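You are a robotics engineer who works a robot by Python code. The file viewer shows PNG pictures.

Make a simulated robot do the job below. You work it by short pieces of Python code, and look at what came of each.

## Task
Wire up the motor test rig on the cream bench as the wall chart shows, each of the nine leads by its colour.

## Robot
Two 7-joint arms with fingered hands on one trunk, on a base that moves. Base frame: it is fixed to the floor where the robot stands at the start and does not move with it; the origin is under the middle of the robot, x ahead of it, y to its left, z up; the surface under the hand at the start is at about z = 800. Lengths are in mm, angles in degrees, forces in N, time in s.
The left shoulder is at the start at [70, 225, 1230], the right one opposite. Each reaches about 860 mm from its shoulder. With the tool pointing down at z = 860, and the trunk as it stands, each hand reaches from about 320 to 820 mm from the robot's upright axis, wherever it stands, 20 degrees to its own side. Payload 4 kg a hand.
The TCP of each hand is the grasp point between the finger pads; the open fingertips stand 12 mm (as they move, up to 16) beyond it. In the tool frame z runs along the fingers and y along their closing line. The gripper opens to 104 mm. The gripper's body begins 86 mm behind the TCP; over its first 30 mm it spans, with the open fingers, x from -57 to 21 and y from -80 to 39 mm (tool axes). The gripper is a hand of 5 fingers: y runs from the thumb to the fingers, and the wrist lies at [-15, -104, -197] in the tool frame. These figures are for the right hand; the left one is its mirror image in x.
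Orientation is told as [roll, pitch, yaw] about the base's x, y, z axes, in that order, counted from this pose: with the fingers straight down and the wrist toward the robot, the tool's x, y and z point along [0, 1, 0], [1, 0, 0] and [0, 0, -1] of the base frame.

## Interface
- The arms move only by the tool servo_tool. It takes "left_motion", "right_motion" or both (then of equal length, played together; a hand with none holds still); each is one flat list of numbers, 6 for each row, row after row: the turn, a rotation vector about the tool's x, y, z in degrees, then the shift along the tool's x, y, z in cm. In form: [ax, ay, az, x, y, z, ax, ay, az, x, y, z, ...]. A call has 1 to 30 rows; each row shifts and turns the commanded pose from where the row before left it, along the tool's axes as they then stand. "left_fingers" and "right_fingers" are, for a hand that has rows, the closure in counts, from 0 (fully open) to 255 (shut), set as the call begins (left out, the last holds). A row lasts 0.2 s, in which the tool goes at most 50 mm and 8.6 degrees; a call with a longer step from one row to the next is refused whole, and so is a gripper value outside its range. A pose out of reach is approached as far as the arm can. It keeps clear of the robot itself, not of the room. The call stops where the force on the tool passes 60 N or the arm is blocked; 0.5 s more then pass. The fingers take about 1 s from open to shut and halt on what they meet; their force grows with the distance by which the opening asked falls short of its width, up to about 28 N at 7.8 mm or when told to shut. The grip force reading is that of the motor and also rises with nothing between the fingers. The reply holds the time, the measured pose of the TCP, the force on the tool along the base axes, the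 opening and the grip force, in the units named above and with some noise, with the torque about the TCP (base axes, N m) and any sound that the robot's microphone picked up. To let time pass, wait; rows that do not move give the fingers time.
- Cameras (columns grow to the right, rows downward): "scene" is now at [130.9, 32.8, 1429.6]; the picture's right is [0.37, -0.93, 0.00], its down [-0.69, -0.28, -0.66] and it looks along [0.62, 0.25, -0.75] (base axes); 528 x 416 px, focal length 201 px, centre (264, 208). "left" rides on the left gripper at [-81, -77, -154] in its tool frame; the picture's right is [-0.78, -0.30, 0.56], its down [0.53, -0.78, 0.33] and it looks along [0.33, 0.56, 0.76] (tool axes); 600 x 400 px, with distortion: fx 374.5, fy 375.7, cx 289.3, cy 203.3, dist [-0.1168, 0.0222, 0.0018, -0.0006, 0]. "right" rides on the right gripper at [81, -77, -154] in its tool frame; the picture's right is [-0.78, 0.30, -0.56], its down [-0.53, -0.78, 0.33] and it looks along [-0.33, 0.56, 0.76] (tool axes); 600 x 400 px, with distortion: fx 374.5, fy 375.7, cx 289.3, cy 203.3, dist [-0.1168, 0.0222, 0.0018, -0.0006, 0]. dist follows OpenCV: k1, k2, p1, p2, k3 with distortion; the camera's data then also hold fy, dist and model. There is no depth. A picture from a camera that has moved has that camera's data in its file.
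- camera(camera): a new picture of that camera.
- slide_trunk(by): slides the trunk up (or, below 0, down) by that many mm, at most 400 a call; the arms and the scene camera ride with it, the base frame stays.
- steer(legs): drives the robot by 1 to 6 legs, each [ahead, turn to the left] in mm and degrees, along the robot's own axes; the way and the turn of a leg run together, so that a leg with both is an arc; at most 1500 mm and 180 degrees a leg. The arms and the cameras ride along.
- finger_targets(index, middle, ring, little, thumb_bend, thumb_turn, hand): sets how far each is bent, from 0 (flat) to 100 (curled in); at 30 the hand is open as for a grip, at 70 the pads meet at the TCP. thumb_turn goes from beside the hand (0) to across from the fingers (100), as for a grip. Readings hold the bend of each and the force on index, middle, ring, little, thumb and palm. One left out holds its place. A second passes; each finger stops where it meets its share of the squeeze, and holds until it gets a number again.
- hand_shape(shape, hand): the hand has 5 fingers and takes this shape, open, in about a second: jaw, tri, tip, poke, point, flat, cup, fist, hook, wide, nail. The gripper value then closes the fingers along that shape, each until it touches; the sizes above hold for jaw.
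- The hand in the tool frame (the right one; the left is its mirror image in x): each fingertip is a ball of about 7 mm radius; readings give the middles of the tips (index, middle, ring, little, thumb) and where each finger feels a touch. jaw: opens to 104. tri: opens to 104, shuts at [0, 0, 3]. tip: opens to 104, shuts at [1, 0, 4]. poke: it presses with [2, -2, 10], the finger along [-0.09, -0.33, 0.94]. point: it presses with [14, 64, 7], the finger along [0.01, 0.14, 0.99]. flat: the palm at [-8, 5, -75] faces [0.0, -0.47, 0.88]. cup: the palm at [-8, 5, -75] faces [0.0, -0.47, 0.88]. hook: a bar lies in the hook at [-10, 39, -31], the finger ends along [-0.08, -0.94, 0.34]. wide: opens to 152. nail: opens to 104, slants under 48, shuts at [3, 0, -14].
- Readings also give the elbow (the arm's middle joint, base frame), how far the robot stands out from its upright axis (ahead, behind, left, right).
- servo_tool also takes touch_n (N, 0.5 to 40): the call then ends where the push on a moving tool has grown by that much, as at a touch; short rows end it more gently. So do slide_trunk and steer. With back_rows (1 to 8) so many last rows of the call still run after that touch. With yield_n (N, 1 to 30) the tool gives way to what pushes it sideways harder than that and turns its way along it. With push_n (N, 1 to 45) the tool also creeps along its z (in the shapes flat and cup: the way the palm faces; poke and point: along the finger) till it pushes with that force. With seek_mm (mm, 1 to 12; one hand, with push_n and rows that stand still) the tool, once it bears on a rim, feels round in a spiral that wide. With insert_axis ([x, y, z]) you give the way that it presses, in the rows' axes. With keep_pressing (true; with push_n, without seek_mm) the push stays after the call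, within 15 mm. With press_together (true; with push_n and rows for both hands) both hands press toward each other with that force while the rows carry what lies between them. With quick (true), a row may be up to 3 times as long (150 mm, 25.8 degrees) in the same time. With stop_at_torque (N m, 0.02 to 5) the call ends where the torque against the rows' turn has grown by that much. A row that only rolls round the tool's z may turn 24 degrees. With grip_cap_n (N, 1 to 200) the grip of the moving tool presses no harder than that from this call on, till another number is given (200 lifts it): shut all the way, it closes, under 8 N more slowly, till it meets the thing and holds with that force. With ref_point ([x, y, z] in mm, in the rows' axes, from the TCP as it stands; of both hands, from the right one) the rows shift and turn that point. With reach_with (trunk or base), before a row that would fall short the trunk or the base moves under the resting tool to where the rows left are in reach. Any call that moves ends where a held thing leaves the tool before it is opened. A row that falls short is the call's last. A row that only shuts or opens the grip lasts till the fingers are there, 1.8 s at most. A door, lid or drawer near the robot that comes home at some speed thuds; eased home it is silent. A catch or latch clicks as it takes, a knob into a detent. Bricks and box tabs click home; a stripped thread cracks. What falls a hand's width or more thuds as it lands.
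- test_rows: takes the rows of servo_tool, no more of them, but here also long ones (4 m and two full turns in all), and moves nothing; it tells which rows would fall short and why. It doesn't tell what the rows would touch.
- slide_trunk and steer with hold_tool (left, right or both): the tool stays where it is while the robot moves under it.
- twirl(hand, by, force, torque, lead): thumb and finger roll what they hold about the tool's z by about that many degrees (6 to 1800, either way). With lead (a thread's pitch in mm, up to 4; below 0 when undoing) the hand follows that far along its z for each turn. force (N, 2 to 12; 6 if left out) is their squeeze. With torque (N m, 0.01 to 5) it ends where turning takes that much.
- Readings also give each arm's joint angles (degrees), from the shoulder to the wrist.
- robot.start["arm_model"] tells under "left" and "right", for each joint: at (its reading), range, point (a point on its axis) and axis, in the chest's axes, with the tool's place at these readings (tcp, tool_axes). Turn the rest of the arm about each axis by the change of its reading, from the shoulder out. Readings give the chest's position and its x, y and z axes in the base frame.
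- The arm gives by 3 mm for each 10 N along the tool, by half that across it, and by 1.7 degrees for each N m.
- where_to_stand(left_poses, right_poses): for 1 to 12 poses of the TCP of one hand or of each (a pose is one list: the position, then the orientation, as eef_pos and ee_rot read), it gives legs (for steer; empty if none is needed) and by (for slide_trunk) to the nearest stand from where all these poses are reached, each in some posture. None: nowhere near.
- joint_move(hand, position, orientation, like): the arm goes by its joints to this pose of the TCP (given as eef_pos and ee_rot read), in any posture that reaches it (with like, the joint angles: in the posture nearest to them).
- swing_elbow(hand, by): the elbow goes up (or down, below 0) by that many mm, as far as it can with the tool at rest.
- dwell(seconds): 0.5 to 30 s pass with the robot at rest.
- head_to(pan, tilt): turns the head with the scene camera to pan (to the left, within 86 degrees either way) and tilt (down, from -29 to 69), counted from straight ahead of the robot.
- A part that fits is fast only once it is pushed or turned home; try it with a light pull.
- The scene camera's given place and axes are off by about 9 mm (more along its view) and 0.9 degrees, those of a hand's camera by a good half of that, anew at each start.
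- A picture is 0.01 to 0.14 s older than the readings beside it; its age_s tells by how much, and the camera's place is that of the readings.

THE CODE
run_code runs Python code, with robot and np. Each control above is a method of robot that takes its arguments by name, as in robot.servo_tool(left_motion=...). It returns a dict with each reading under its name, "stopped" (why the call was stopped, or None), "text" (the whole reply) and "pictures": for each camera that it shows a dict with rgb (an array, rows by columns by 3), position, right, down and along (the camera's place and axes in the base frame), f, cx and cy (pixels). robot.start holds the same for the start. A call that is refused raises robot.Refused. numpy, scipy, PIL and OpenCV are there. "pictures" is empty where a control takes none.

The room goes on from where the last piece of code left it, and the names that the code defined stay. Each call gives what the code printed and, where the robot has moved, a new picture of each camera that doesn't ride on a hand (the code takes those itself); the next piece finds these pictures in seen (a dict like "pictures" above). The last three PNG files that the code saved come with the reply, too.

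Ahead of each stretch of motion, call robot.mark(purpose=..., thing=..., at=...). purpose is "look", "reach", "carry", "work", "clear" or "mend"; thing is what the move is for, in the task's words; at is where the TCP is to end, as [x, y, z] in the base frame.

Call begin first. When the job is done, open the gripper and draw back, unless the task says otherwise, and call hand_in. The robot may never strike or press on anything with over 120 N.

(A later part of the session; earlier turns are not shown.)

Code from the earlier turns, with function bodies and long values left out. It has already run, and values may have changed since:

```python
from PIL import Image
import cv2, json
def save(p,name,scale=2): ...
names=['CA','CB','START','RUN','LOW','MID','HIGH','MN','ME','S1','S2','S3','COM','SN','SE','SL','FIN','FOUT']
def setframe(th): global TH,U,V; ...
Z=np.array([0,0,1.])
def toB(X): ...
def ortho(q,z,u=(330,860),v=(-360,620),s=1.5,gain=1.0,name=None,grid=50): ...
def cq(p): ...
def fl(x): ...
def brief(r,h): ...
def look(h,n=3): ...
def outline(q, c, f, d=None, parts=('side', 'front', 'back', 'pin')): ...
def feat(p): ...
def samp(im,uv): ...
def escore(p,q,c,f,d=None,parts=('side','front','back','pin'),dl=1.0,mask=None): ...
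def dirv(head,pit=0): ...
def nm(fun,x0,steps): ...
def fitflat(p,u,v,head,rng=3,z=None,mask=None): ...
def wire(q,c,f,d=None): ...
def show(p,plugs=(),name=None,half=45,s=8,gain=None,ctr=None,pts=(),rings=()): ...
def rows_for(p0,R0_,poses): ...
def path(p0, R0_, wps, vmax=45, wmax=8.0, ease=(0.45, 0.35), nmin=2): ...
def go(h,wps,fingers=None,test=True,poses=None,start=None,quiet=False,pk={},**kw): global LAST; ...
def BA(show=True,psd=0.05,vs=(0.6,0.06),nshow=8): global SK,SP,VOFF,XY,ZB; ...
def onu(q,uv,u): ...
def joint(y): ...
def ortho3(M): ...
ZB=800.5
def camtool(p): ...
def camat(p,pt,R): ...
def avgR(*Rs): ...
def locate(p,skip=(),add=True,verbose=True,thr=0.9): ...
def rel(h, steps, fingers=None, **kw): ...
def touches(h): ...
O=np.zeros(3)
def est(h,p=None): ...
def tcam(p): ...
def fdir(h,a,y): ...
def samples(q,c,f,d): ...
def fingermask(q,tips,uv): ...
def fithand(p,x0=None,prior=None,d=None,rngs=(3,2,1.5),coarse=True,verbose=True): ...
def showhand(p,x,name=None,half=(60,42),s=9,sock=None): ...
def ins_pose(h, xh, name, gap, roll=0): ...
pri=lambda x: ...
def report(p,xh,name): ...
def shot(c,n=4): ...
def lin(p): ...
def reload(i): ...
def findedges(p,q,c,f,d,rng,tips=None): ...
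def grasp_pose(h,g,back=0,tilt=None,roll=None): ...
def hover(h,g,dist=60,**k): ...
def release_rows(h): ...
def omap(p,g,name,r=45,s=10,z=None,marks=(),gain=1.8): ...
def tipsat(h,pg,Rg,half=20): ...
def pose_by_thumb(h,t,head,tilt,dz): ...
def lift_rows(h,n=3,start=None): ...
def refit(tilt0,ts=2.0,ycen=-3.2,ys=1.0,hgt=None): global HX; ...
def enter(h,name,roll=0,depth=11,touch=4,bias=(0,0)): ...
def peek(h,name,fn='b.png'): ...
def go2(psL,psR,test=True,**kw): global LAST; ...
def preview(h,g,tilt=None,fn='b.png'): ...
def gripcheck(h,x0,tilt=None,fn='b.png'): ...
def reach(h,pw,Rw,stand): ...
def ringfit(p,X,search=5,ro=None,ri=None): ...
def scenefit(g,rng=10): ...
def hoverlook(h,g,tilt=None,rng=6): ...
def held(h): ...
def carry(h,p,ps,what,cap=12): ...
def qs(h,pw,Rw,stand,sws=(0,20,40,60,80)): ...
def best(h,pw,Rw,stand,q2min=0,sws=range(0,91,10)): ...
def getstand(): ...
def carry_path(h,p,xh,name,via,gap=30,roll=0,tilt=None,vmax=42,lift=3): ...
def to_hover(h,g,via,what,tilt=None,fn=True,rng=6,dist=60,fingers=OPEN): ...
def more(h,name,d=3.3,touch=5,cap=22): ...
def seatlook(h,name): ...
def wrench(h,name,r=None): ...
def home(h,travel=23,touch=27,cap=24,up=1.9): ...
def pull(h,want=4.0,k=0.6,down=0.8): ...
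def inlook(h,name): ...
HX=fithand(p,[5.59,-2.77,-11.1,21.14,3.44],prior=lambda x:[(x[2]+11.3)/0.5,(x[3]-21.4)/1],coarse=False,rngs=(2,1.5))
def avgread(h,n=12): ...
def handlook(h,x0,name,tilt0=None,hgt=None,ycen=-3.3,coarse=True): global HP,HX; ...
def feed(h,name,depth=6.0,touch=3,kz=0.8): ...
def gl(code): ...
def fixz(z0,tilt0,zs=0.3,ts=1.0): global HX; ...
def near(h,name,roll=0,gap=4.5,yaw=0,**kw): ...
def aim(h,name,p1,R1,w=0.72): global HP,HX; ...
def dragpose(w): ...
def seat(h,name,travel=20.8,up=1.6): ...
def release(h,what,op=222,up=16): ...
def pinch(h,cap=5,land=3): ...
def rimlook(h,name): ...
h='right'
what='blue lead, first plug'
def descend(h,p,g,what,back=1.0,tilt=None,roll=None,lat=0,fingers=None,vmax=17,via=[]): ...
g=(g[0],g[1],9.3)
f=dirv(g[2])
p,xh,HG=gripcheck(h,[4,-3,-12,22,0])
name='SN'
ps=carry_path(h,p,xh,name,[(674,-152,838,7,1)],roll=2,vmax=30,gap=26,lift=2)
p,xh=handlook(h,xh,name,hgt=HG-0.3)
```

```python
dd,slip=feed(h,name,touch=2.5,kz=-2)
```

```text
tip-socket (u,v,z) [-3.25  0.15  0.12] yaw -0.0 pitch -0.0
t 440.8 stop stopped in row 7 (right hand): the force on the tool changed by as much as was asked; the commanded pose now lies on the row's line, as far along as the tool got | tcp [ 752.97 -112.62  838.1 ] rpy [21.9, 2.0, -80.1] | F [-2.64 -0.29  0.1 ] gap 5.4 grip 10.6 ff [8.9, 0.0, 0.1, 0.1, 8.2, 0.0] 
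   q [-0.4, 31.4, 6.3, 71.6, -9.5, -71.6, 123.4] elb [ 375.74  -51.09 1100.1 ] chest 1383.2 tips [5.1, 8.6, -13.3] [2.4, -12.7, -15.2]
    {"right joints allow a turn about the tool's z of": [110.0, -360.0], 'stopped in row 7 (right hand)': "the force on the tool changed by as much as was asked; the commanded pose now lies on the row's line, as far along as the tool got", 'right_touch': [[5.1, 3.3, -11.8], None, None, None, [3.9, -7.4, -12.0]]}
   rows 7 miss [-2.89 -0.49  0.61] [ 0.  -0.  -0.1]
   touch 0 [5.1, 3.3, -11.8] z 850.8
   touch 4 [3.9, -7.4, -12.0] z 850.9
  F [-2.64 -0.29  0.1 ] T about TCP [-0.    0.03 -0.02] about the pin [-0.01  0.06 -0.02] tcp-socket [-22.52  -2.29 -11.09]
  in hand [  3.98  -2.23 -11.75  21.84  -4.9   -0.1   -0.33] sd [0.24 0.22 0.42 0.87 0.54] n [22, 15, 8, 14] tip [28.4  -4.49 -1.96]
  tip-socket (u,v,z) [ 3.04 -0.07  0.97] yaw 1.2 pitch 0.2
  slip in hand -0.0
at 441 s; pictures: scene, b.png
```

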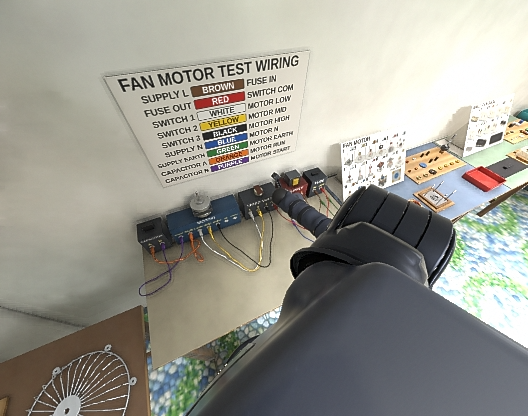

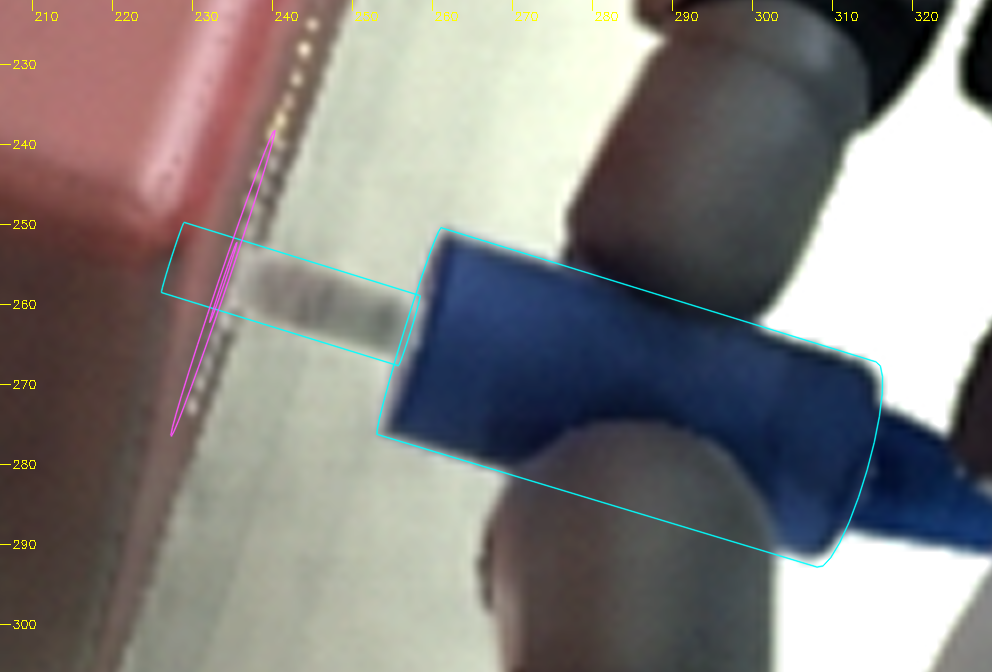

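```python
ok=seat(h,name,20.8,1.0); print(ok)
```

```text
grip 24.3
   touch 0 [3.0, 4.3, -11.2] z 848.8
   touch 4 [5.2, -7.4, -11.5] z 850.3
  F [-3.33  1.53 -0.7 ] T about TCP [ 0.01 -0.06  0.05] about the pin [ 0.02 -0.04  0.01] tcp-socket [-18.31  -0.64 -11.79]
t 444.4 stop None | tcp [ 767.61 -112.06  837.  ] rpy [21.6, 2.0, -80.4] | F [-19.82   3.98  -0.3 ] gap 4.5 grip 23.4 ff [22.9, 0.0, 0.1, 0.0, 26.1, 0.0] 
   q [3.8, 31.5, 5.5, 66.7, -9.8, -70.6, 122.3] elb [ 394.19  -43.32 1107.  ] chest 1384.6 tips [3.7, 7.9, -13.4] [-0.5, -11.5, -16.7]
    {"right joints allow a turn about the tool's z of": [80.0, -170.0], 'heard': 'snap', 'right_touch': [[3.7, 4.2, -11.9], None, None, None, [1.1, -7.2, -11.4]]}
   rows 10 miss [-10.36  -1.09  -1.4 ] [-0.05  0.3  -0.39]
   touch 0 [3.7, 4.2, -11.9] z 849.3
   touch 4 [1.1, -7.2, -11.4] z 848.2
  F [-19.82   3.98  -0.3 ] T about TCP [-0.04 -0.18 -0.03] about the pin [ 0.    0.05 -0.11] tcp-socket [ -7.87  -1.73 -12.19]
t 446.1 stop None | tcp [ 765.43 -112.56  838.3 ] rpy [21.9, 2.0, -80.0] | F [ 2.73  1.5  -0.6 ] gap 4.3 grip 21.7 ff [15.0, 0.1, 0.0, 0.1, 15.7, 0.0] 
   q [2.0, 31.4, 6.2, 69.1, -9.8, -70.9, 122.4] elb [ 387.44  -44.46 1107.5 ] chest 1383.3 tips [2.4, 8.0, -12.6] [1.0, -12.9, -14.7]
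    {"right joints allow a turn about the tool's z of": [100.0, -190.0], 'left_mean force': [0.02, -0.09, 0.02], 'right_mean force': [1.89, 1.88, -0.08], 'right_touch': [[3.4, 4.1, -11.4], None, None, None, [1.7, -7.5, -11.7]]}
   rows 6 miss [12.83 -0.5   2.1 ] [ 0.05 -0.3   0.39]
  pull 2.3 N
True
at 446 s; pictures: scene, b.png, a.png
```

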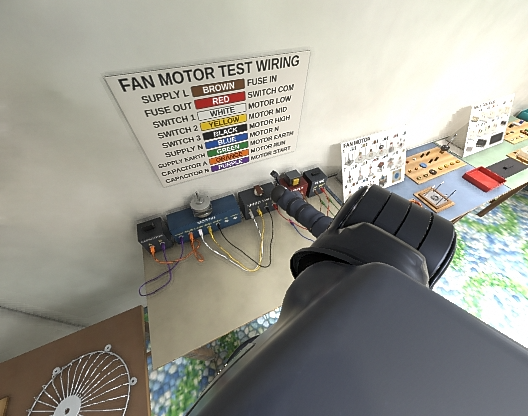

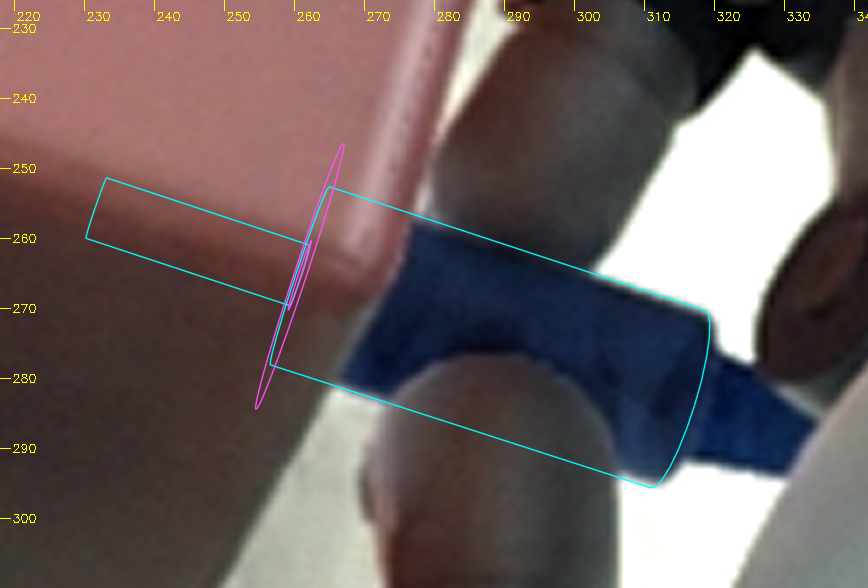

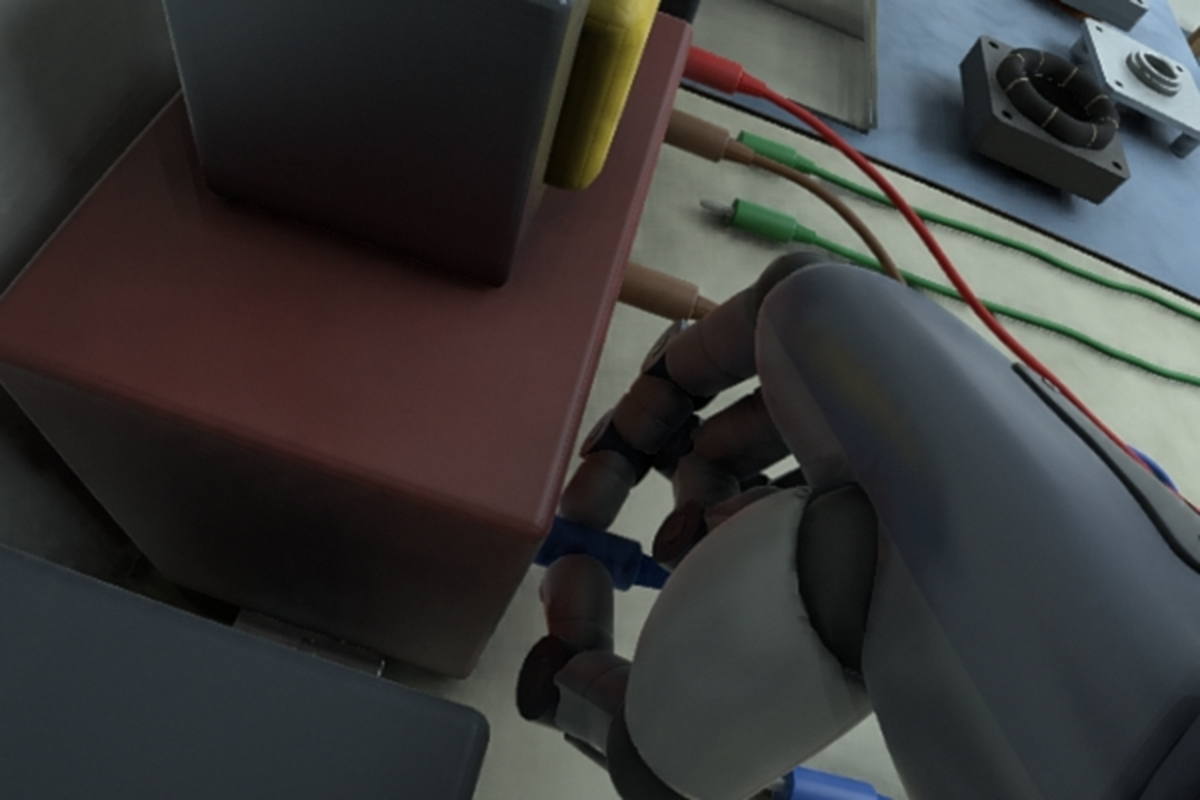

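```python
release(h,what)
p=look(h,4); pt,R=locate(p,skip=names)
a=ortho(cq(p),ZB+6,u=(520,800),v=(-240,40),s=2.5,gain=1.5,grid=20)
ps_=shot('scene',6); b=ortho(cq(ps_),ZB+6,u=(520,800),v=(-240,40),s=2.5,grid=20)
Image.fromarray(np.hstack([a,b])).save('a.png')
```

```text
t 448.0 stop None | tcp [ 759.03 -112.65  852.6 ] rpy [21.9, 2.0, -80.1] | F [ 1.   -0.14  0.8 ] gap 13.6 grip 0.0 ff [0.0, 0.1, 0.0, 0.0, 0.1, 0.0] 
   q [0.1, 31.8, 7.5, 73.4, -9.0, -73.7, 121.5] elb [ 381.13  -51.37 1103.2 ] chest 1383.4 tips [3.3, 14.0, -13.4] [1.4, -14.9, -14.9]
    {"right joints allow a turn about the tool's z of": [110.0, -360.0]}
   rows 4 miss [-3.09 -0.78 -1.66] [ 0.  -0.  -0.1]
at 448 s; pictures: scene, a.png
```

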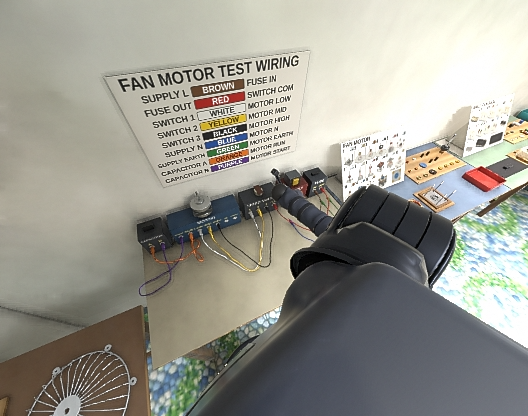

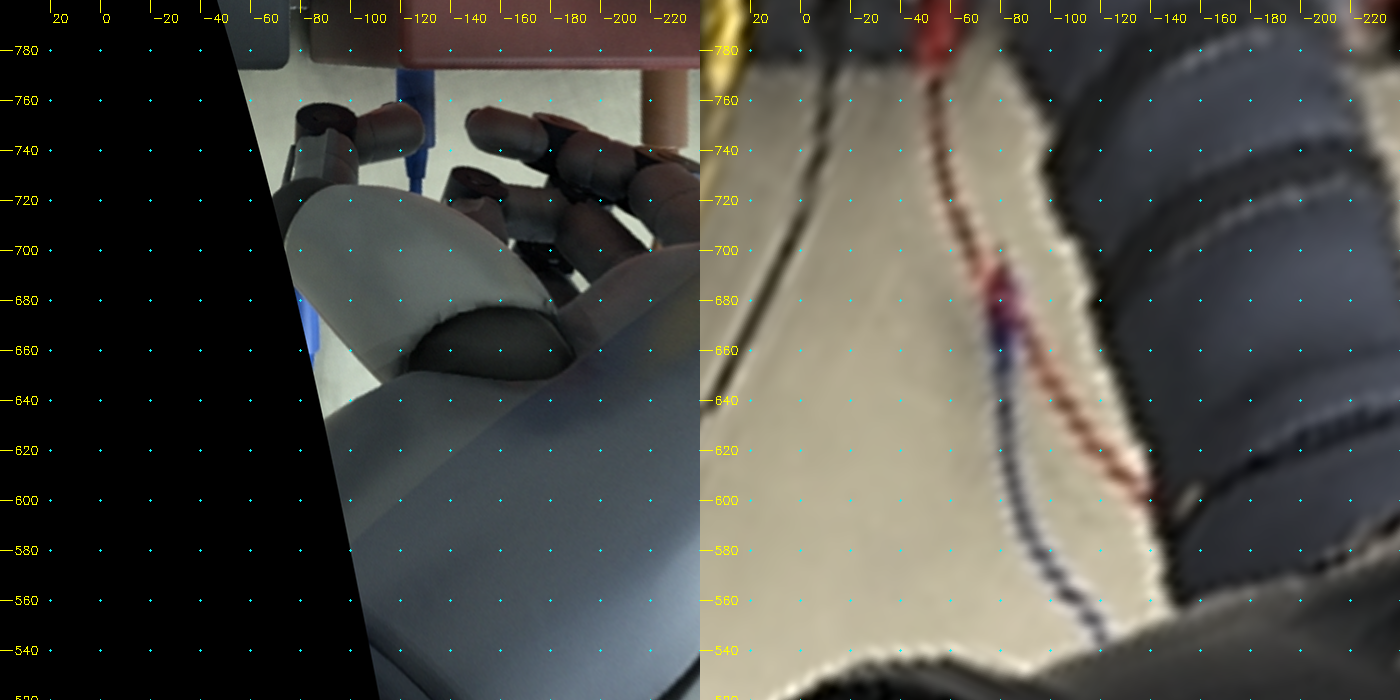

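```python
g=(679,-82,-2); what='blue lead, second plug'
p,g=to_hover(h,g,[(728,-108,874,-2,1)],what,rng=6,dist=78,fingers=205)
save(p,'b.png',2); ps_=shot('scene',6)
a=ortho(cq(p),ZB+6,u=(520,800),v=(-240,40),s=2.5,gain=1.5,grid=20); b=ortho(cq(ps_),ZB+6,u=(520,800),v=(-240,40),s=2.5,grid=20)
Image.fromarray(np.hstack([a,b])).save('c.png'); print(toB(cq(p)['position']),toB(cq(ps_)['position']))
```

```text
t 449.3 stop None | tcp [653.   -82.31 867.9 ] rpy [22.2, 0.3, -78.5] | F [-0.92  0.02  0.3 ] gap 20.0 grip 0.1 ff [0.0, 0.0, 0.1, 0.1, 0.1, 0.0] 
   q [-19.8, 27.3, 9.7, 98.9, -13.3, -82.0, 126.4] elb [ 279.76  -73.5  1101.3 ] chest 1383.5 tips [3.0, 18.0, -13.4] [1.7, -18.2, -15.1]
    {"right joints allow a turn about the tool's z of": [200.0, -110.0]}
   rows 4 miss [ 0.29 -0.63  0.01] [ 0.33 -0.14 -0.13]
  rings ['SE'] shift [ 0.4   0.77 -0.24] rot [0.01 0.01 0.02] res 0.09
  plug [674.09 -81.24   1.79] 3.28
[ 668.66  -11.73 1034.17] [ 235.96  264.24 1584.33]
at 449 s; pictures: scene, a.png, b.png, c.png
```

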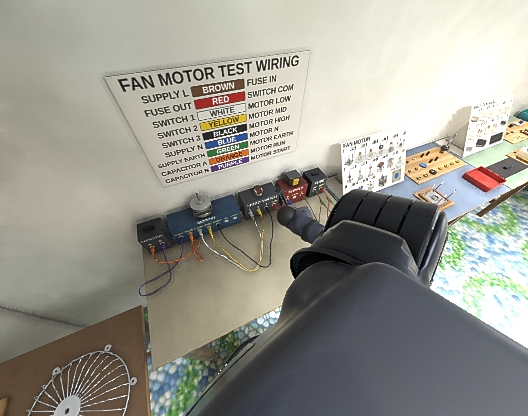

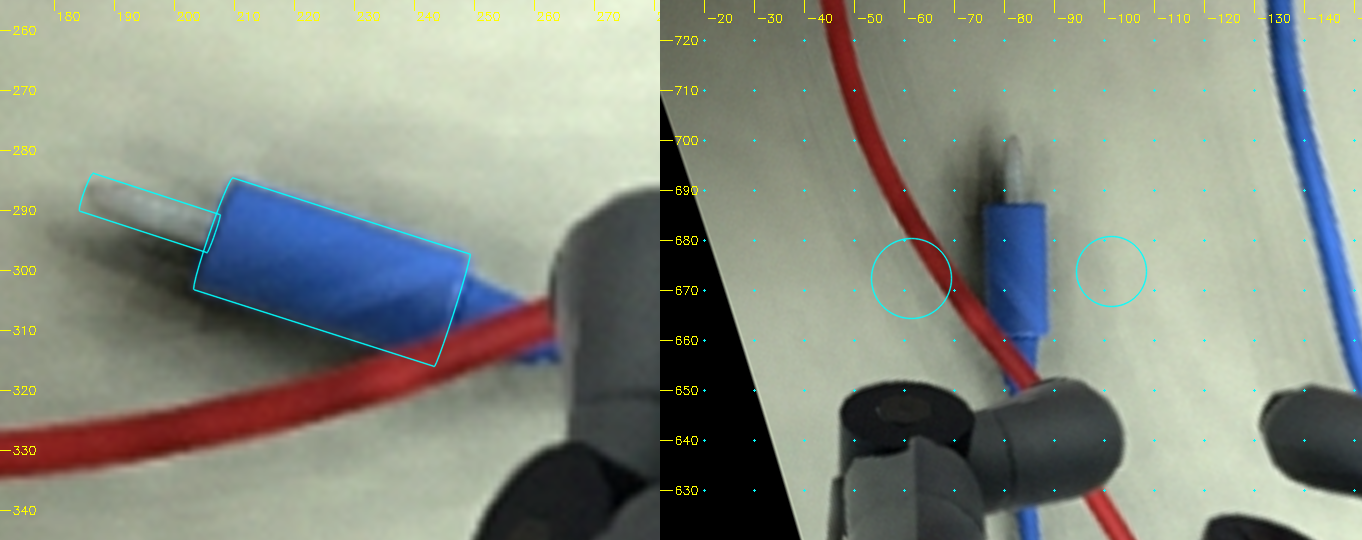

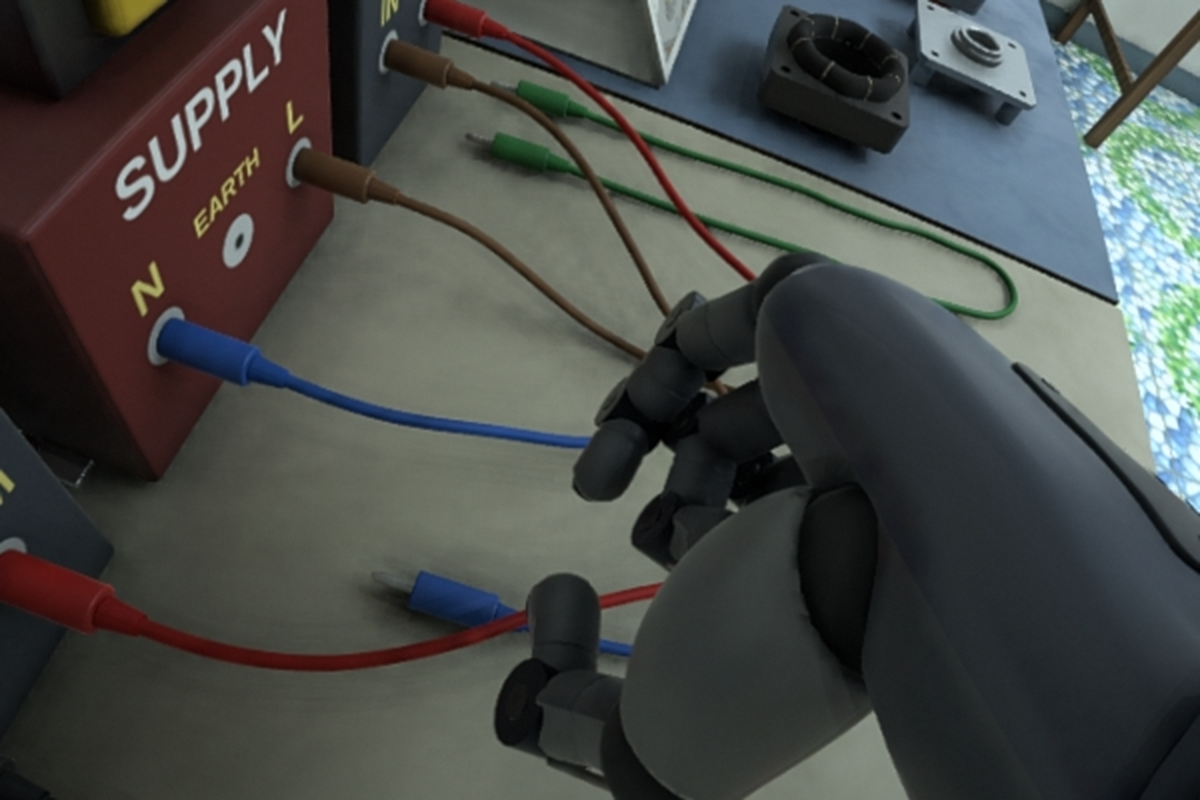

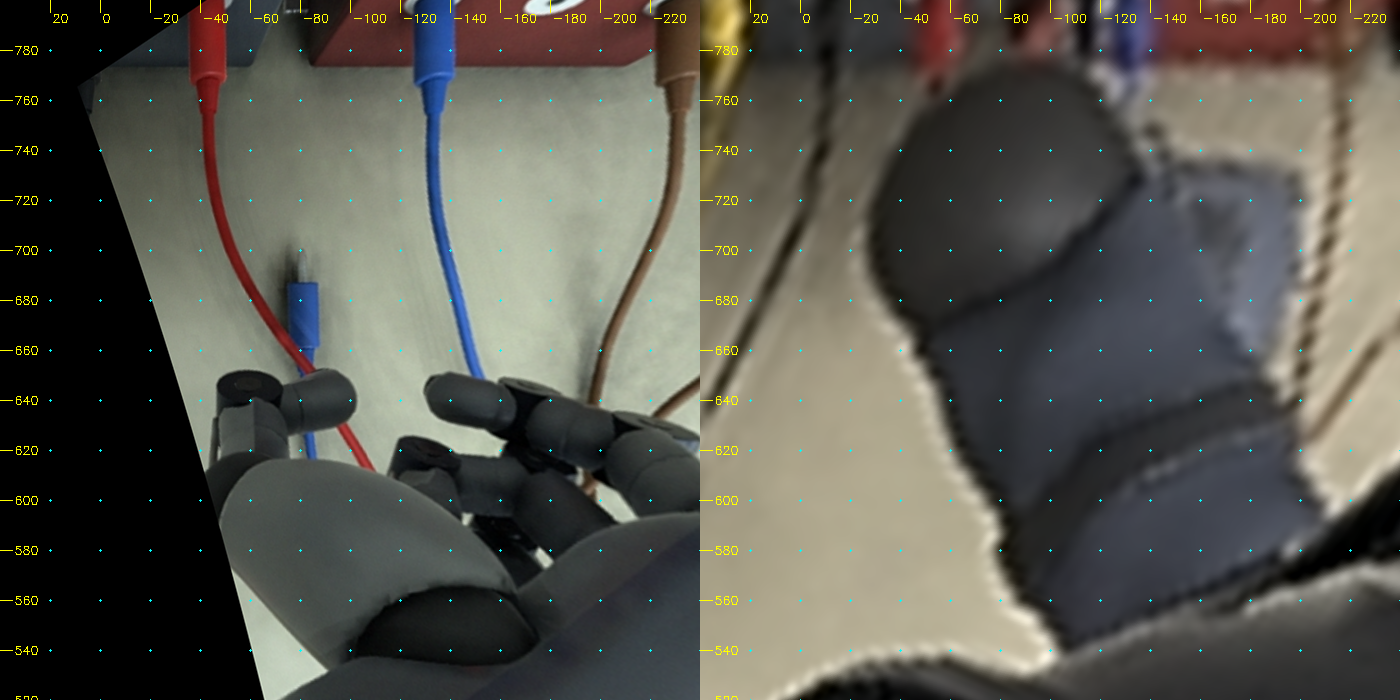

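```python
g=(674.1,-81.3,1.2)
pg,Rg=grasp_pose(h,g,2.2)
robot.mark(purpose='reach',thing=what,at=fl(pg))
ps=path(*p['est'],[(pg+U*9-V*9+Z*47,Rg),(pg+U*9-V*8+Z*28,Rg),(pg+U*3-V*2.5+Z*11,Rg),(pg+Z*1.5,Rg)],vmax=17,wmax=5,ease=(0.6,0.25))
r=go(h,None,poses=ps,start=p['est']); touches(h)
p,xh=preview(h,g,fn='a.png'); save(p,'b.png',2)
```

```text
t 451.4 stop None | tcp [675.36 -82.17 796.5 ] rpy [21.8, -0.1, -75.3] | F [0.68 0.25 0.7 ] gap 20.7 grip 0.1 ff [0.0, 0.1, 0.0, 0.0, 0.0, 0.0] 
   q [-12.6, 25.9, 4.6, 80.7, -17.1, -69.2, 129.0] elb [ 308.2   -51.28 1091.5 ] chest 1384.8 tips [3.0, 18.0, -13.4] [1.7, -18.2, -15.1]
    {"right joints allow a turn about the tool's z of": [180.0, -120.0]}
   rows 8 miss [ 0.52 -0.29 -0.57] [-0.15  0.17 -0.13]
  rings ['SE'] shift [0.82 0.14 0.33] rot [-0.01 -0.    0.02] res 0.07
  in hand [ 2.83 -1.66 -8.71 21.86 -0.76  0.1  -0.33] sd [0.15 0.14 0.26 0.85 0.5 ] n [32, 15, 8, 16] tip [27.33 -2.    1.12]
  plug from pinch centre: along 2.3, side(+index) -1.1, tips above touch 1.6
at 451 s; pictures: scene, a.png, b.png
```

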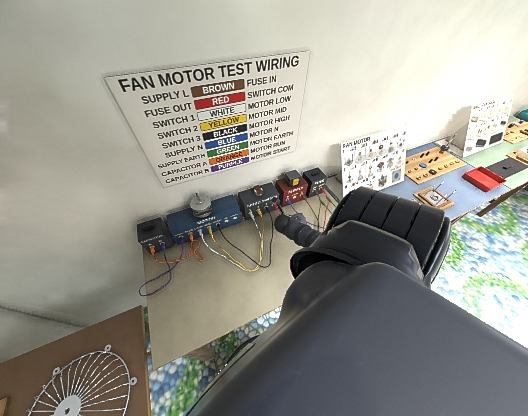

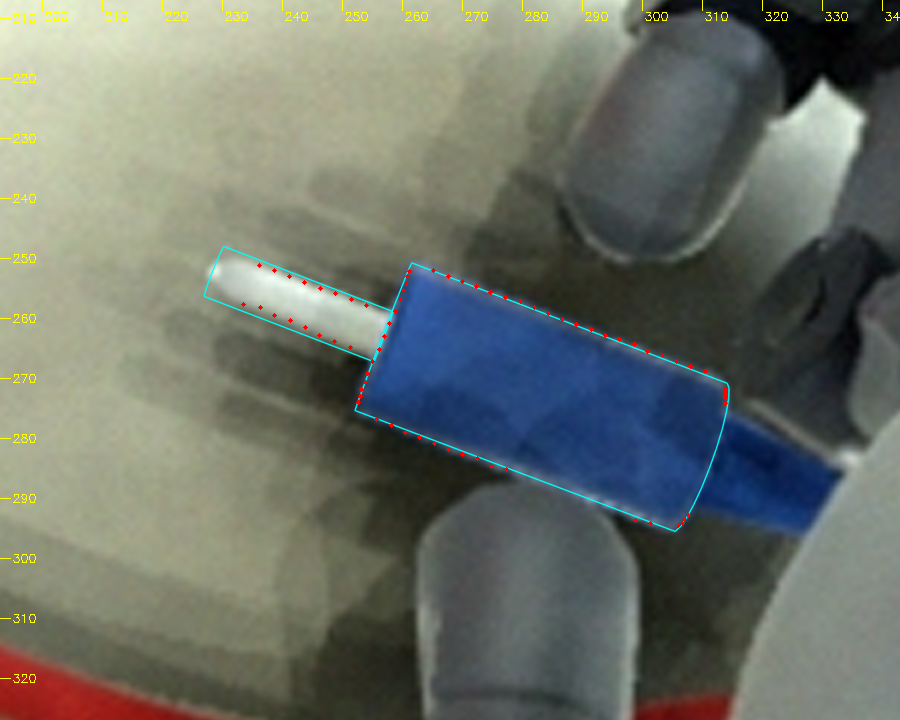

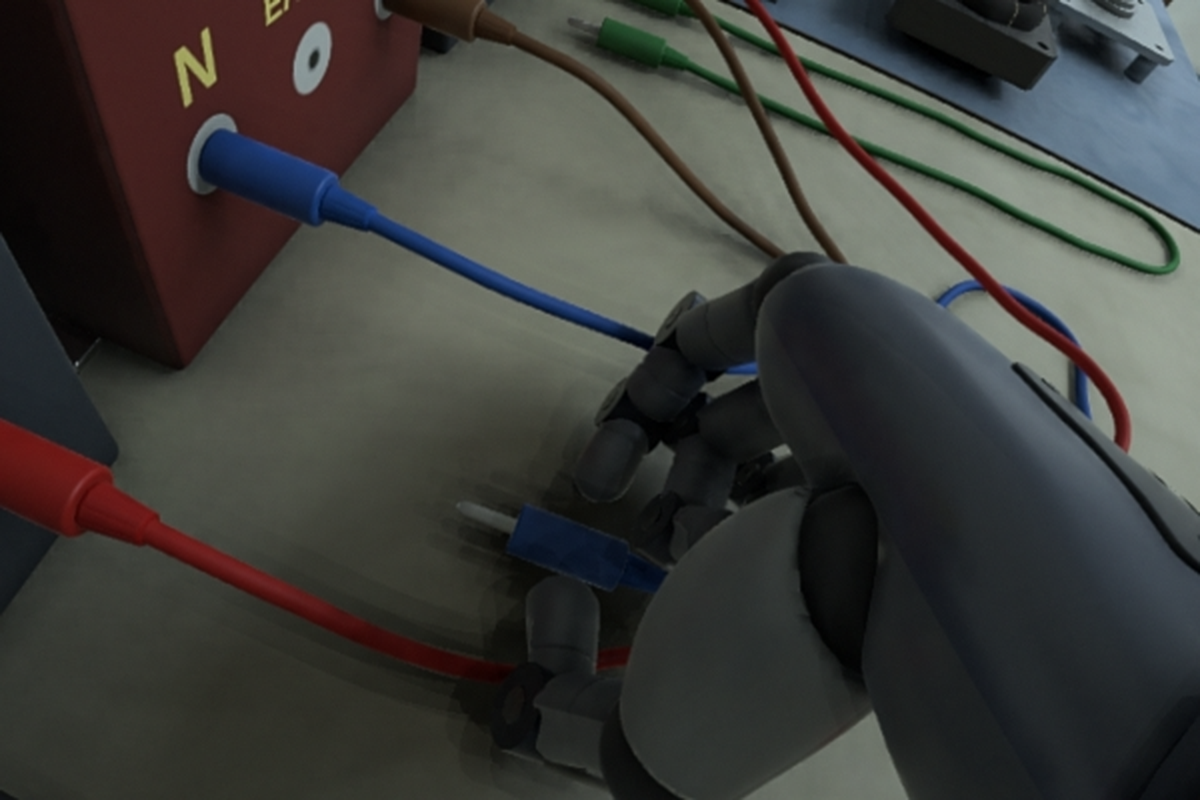

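```python
pinch(h); p,xh,HG=gripcheck(h,[4,-3,-12,22,0]); print(held(h))
```

```text
landed z 794.9 F 2.0
t 453.6 stop None | tcp [675.   -82.81 792.8 ] rpy [21.8, -0.1, -75.3] | F [1.26 0.11 0.1 ] gap 6.4 grip 5.5 ff [4.6, 0.1, 0.1, 0.0, 4.5, 0.0] 
   q [-12.3, 25.7, 4.5, 79.8, -17.3, -68.7, 129.2] elb [ 307.15  -50.92 1089.2 ] chest 1384.8 tips [4.1, 9.0, -13.4] [4.4, -13.1, -14.9]
    {"right joints allow a turn about the tool's z of": [180.0, -120.0], 'right_touch': [[4.1, 4.2, -13.6], None, None, None, [3.6, -8.3, -12.8]]}
   touch 0 [4.1, 4.2, -13.6] z 807.0
   touch 4 [3.6, -8.3, -12.8] z 806.0
  in hand [  4.59  -2.95 -11.81  21.37  -2.55   0.02  -0.33] sd [0.58 0.51 0.99 1.96 0.94] n [25, 15, 8, 16] tip [29.15 -4.13 -2.2 ]
  axis over bench 6.1 height over TCP if on bench 12.6
True
at 454 s; pictures: scene, b.png
```

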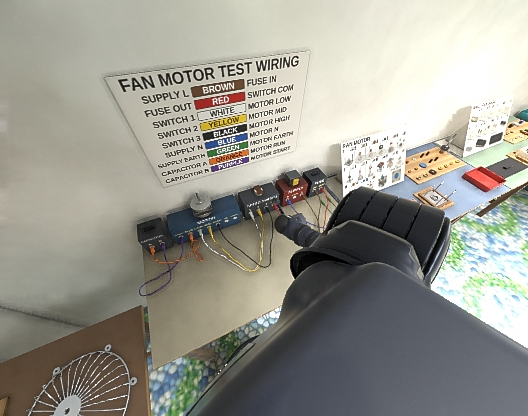

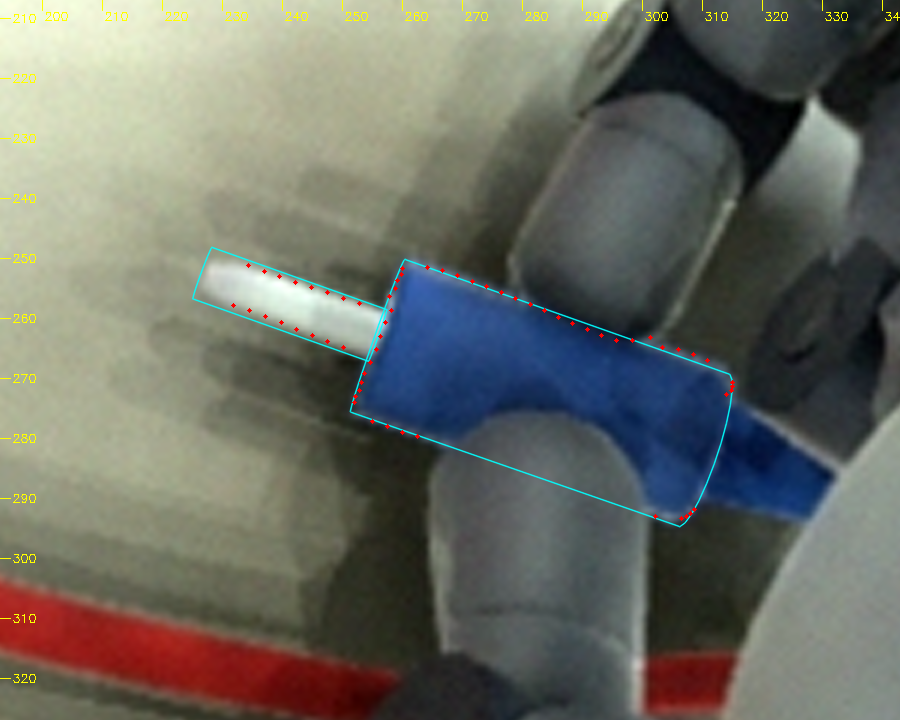

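```python
name='MN'
ps=carry_path(h,p,xh,name,[(688,-81,848,2,0),(704,-52,882,12,1),(700,55,890,22,2),(690,150,876,10,4)],roll=5,vmax=32,gap=26,lift=2)
for q_,R_ in ps[::2]: print(toB(q_))
carry(h,p,ps,what); print(held(h)); p,xh=handlook(h,xh,name,hgt=HG-0.3)
```

```text
16 every row is in reach
[675.01 -82.67 799.77]
[678.35 -83.13 818.33]
[696.35 -70.43 868.69]
[706.15 -13.62 887.08]
[700.42  49.39 889.98]
[691.43 111.74 884.6 ]
[693.43 171.41 865.94]
[714.06 197.41 838.74]
t 457.3 stop None | tcp [723.55 195.49 835.6 ] rpy [21.6, 4.9, -79.0] | F [-0.29 -0.34 -0.7 ] gap 3.3 grip 12.1 ff [11.3, 0.0, 0.0, 0.0, 11.0, 0.0] 
   q [14.3, 7.1, -14.1, 72.0, -26.7, -91.7, 138.5] elb [ 392.12  109.78 1071.7 ] chest 1384.7 tips [6.0, 8.2, -13.0] [1.6, -13.0, -15.3]
    {"right joints allow a turn about the tool's z of": [170.0, -360.0], 'right_touch': [[4.9, 3.0, -9.6], None, None, None, [4.9, -8.0, -9.8]]}
   rows 16 miss [ 0.43 -0.4  -0.71] [-0.13  0.15 -0.05]
   touch 0 [4.9, 3.0, -9.6] z 846.0
   touch 4 [4.9, -8.0, -9.8] z 847.2
False
  rings ['MN', 'ME'] shift [-0.17  0.11  0.1 ] rot [-0. -0.  0.] res 0.09
  in hand [  4.89  -3.06 -10.49  28.22  -5.95  -0.04  -0.23] sd [0.51 0.43 0.83 2.9  1.35] n [22, 14, 8, 15] tip [28.02 -5.8   1.92]
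  in hand [  5.49  -3.46 -11.2   24.41  -7.59  -0.07  -0.18] sd [0.32 0.29 0.56 1.54 0.76] n [21, 14, 7, 13] tip [29.32 -6.94 -0.38]
  tip-socket (u,v,z) [-25.08   2.71  -1.35] yaw 5.2 pitch -2.1
at 458 s; pictures: scene, a.png
```

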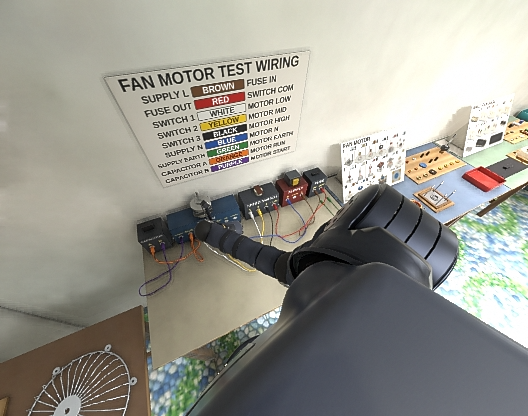

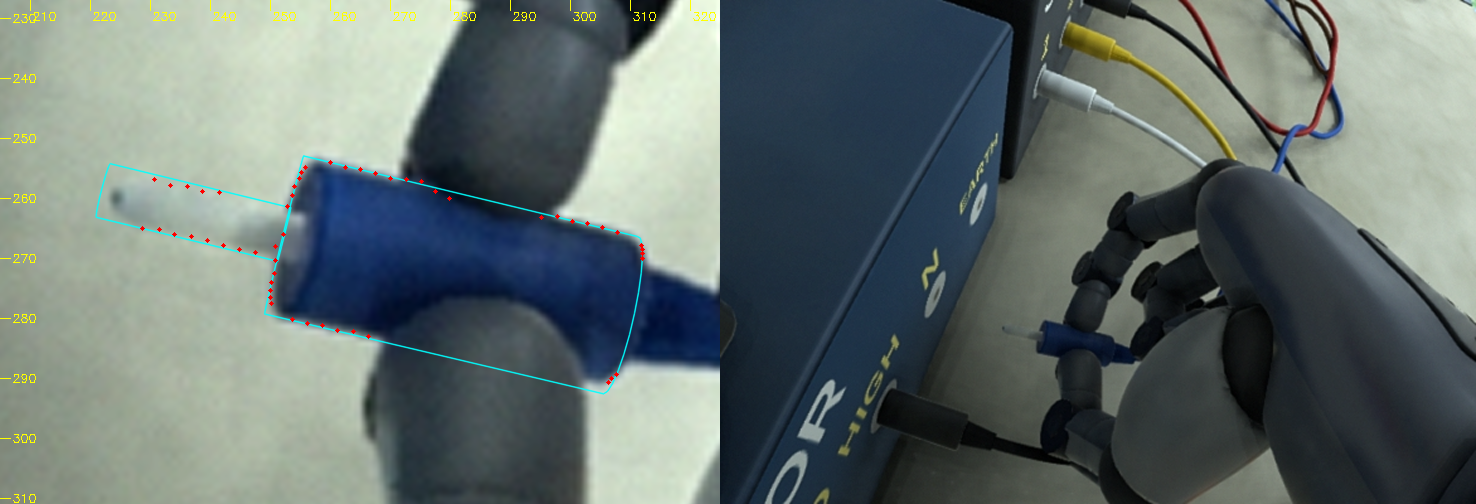

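```python
p=look(h,8); pt,R=locate(p); HP=p
ims=[]
for t0 in (2,8,14):
    x=fithand(p,[5,-3.3,-10.5,t0,-8],prior=lambda x:[(x[1]+3.0)/1.0,(x[3]-t0)/3],coarse=False,rngs=(4,2.5,1.5))
    ims.append(showhand(p,x,None,half=(55,30),s=8))
Image.fromarray(np.vstack(ims)).save('a.png')
Image.fromarray(cv2.resize(np.clip(p['rgbf'][235:305,210:335]*1.9,0,255).astype(np.uint8),None,fx=10,fy=10,interpolation=cv2.INTER_CUBIC)).save('b.png')
```

```text
  rings ['MN', 'ME'] shift [-0.16 -0.01  0.02] rot [-0. -0. -0.] res 0.03
  in hand [  5.86  -2.69  -7.53   1.61 -12.91  -0.05  -0.4 ] sd [0.84 0.88 1.9  2.52 1.1 ] n [28, 11, 0, 9] tip [31.58 -8.59 -6.8 ]
  in hand [  5.94  -2.62  -8.42   7.34 -14.46  -0.08  -0.2 ] sd [0.82 0.88 1.92 2.75 1.13] n [25, 11, 0, 13] tip [31.29 -9.21 -5.15]
  in hand [  6.15  -4.02 -12.28  20.93  -9.26  -0.12  -0.27] sd [0.65 0.57 1.12 2.2  1.  ] n [23, 12, 6, 14] tip [30.49 -8.27 -2.97]
at 458 s; pictures: a.png, b.png
```

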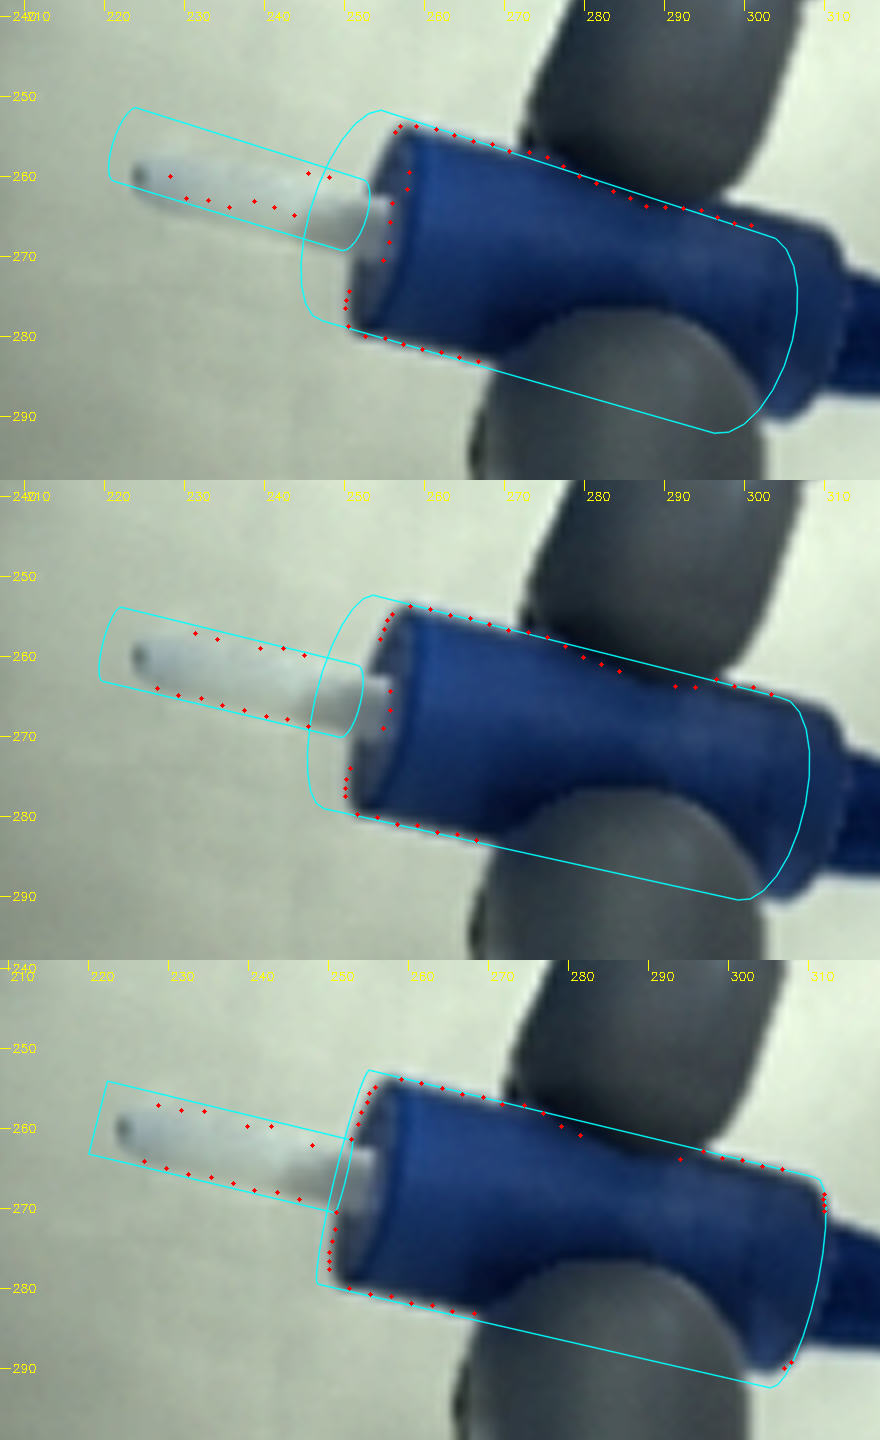

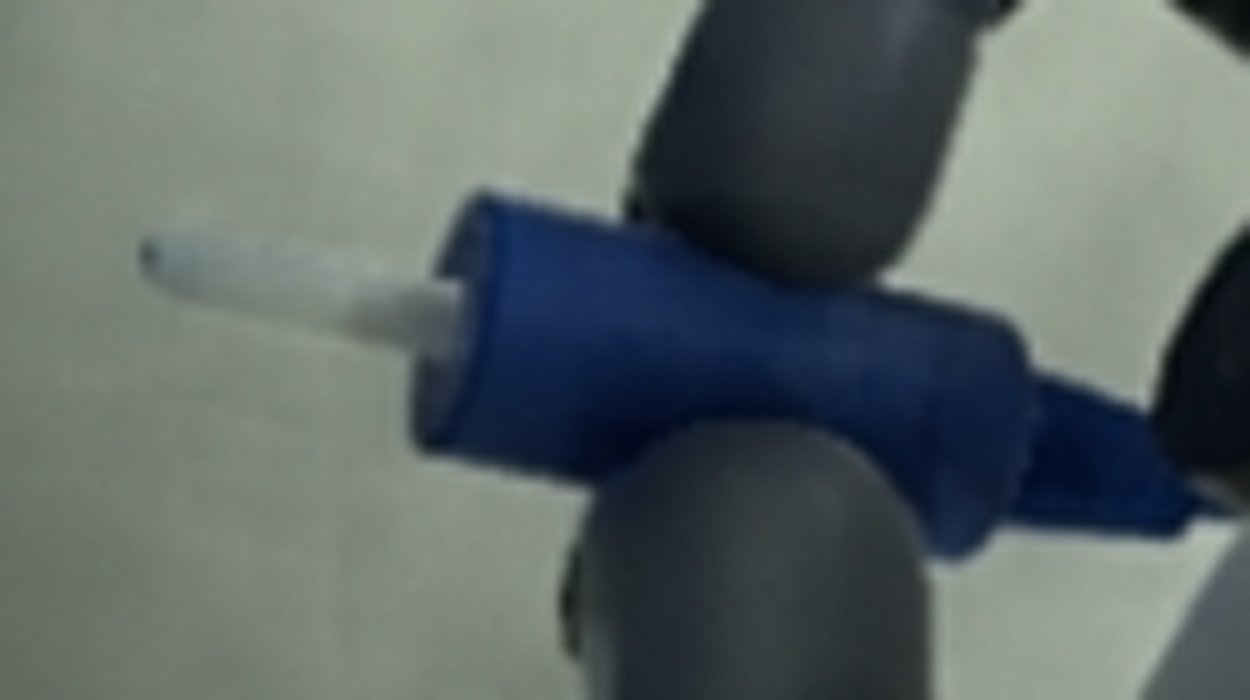

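```python
qc=tcam(p); camt=qc['position']; print(camt)
def ratio(x):
    f=fdir(h,x[3],x[4]); c=np.array(x[:3])+f*12.8; w=camt-c; return f@w/np.linalg.norm(w)
ims=[];XS=[]
for rt,z0 in ((0.19,-10.6),(0.23,-10.6)):
    x=fithand(p,[5.0,-3.4,-10.6,15.5,-11],prior=lambda x:[(x[2]-z0)/0.3,(ratio(x)-rt)/0.004],coarse=False,rngs=(2.5,2,1.5)); XS.append(x); print(ratio(x)); report(p,x,name)
    ims.append(showhand(p,x,None,half=(55,30),s=8))
Image.fromarray(np.vstack(ims)).save('a.png')
for k in range(4):
    r_=robot.camera(camera='right'); print(r_.get('right_touch'), r_.get('right_grip_force'))
```

```text
[  74.52  -71.16 -148.58]
  in hand [  5.21  -3.16 -10.69  15.07 -11.67  -0.09  -0.24] sd [0.18 0.17 0.29 0.27 0.38] n [22, 9, 6, 13] tip [30.17 -8.51 -3.97]
0.18937170604142828
  tip-socket (u,v,z) [-25.46   3.8    2.3 ] yaw 8.5 pitch 7.4
  in hand [  5.42  -3.18 -10.71  12.97 -12.87  -0.09  -0.29] sd [0.17 0.17 0.29 0.28 0.39] n [20, 9, 5, 14] tip [30.5  -9.06 -4.94]
0.22895280779716512
  tip-socket (u,v,z) [-25.49   4.27   3.37] yaw 9.6 pitch 9.5
None None
None None
None None
None None
at 458 s; pictures: a.png
```

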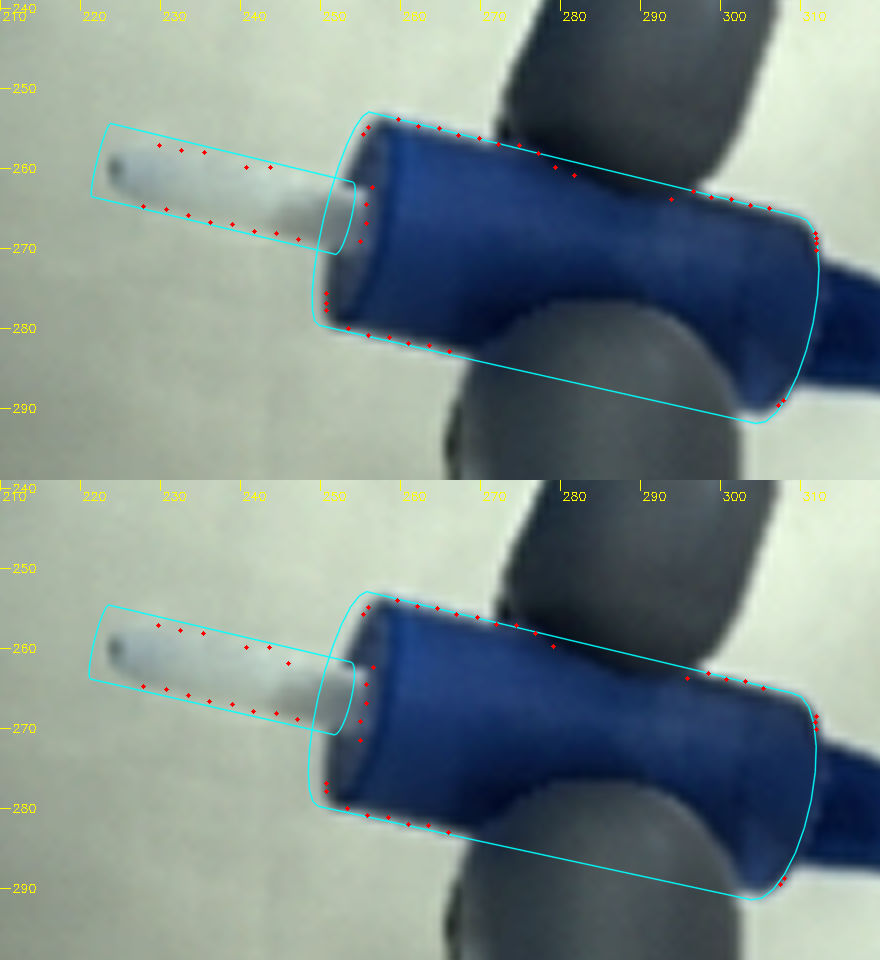

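```python
pl=shot('left',3); save(pl,'a.png',2); print(toB(pl['position']),toB(pl['along']))
ps_=shot('scene',6); ortho(cq(ps_),ZB+15,u=(450,800),v=(-330,330),s=2,grid=50,name='b.png');
```

```text
[ 292.25  632.34 1440.6 ] [ 0.29  0.58 -0.76]
at 458 s; pictures: a.png, b.png
```

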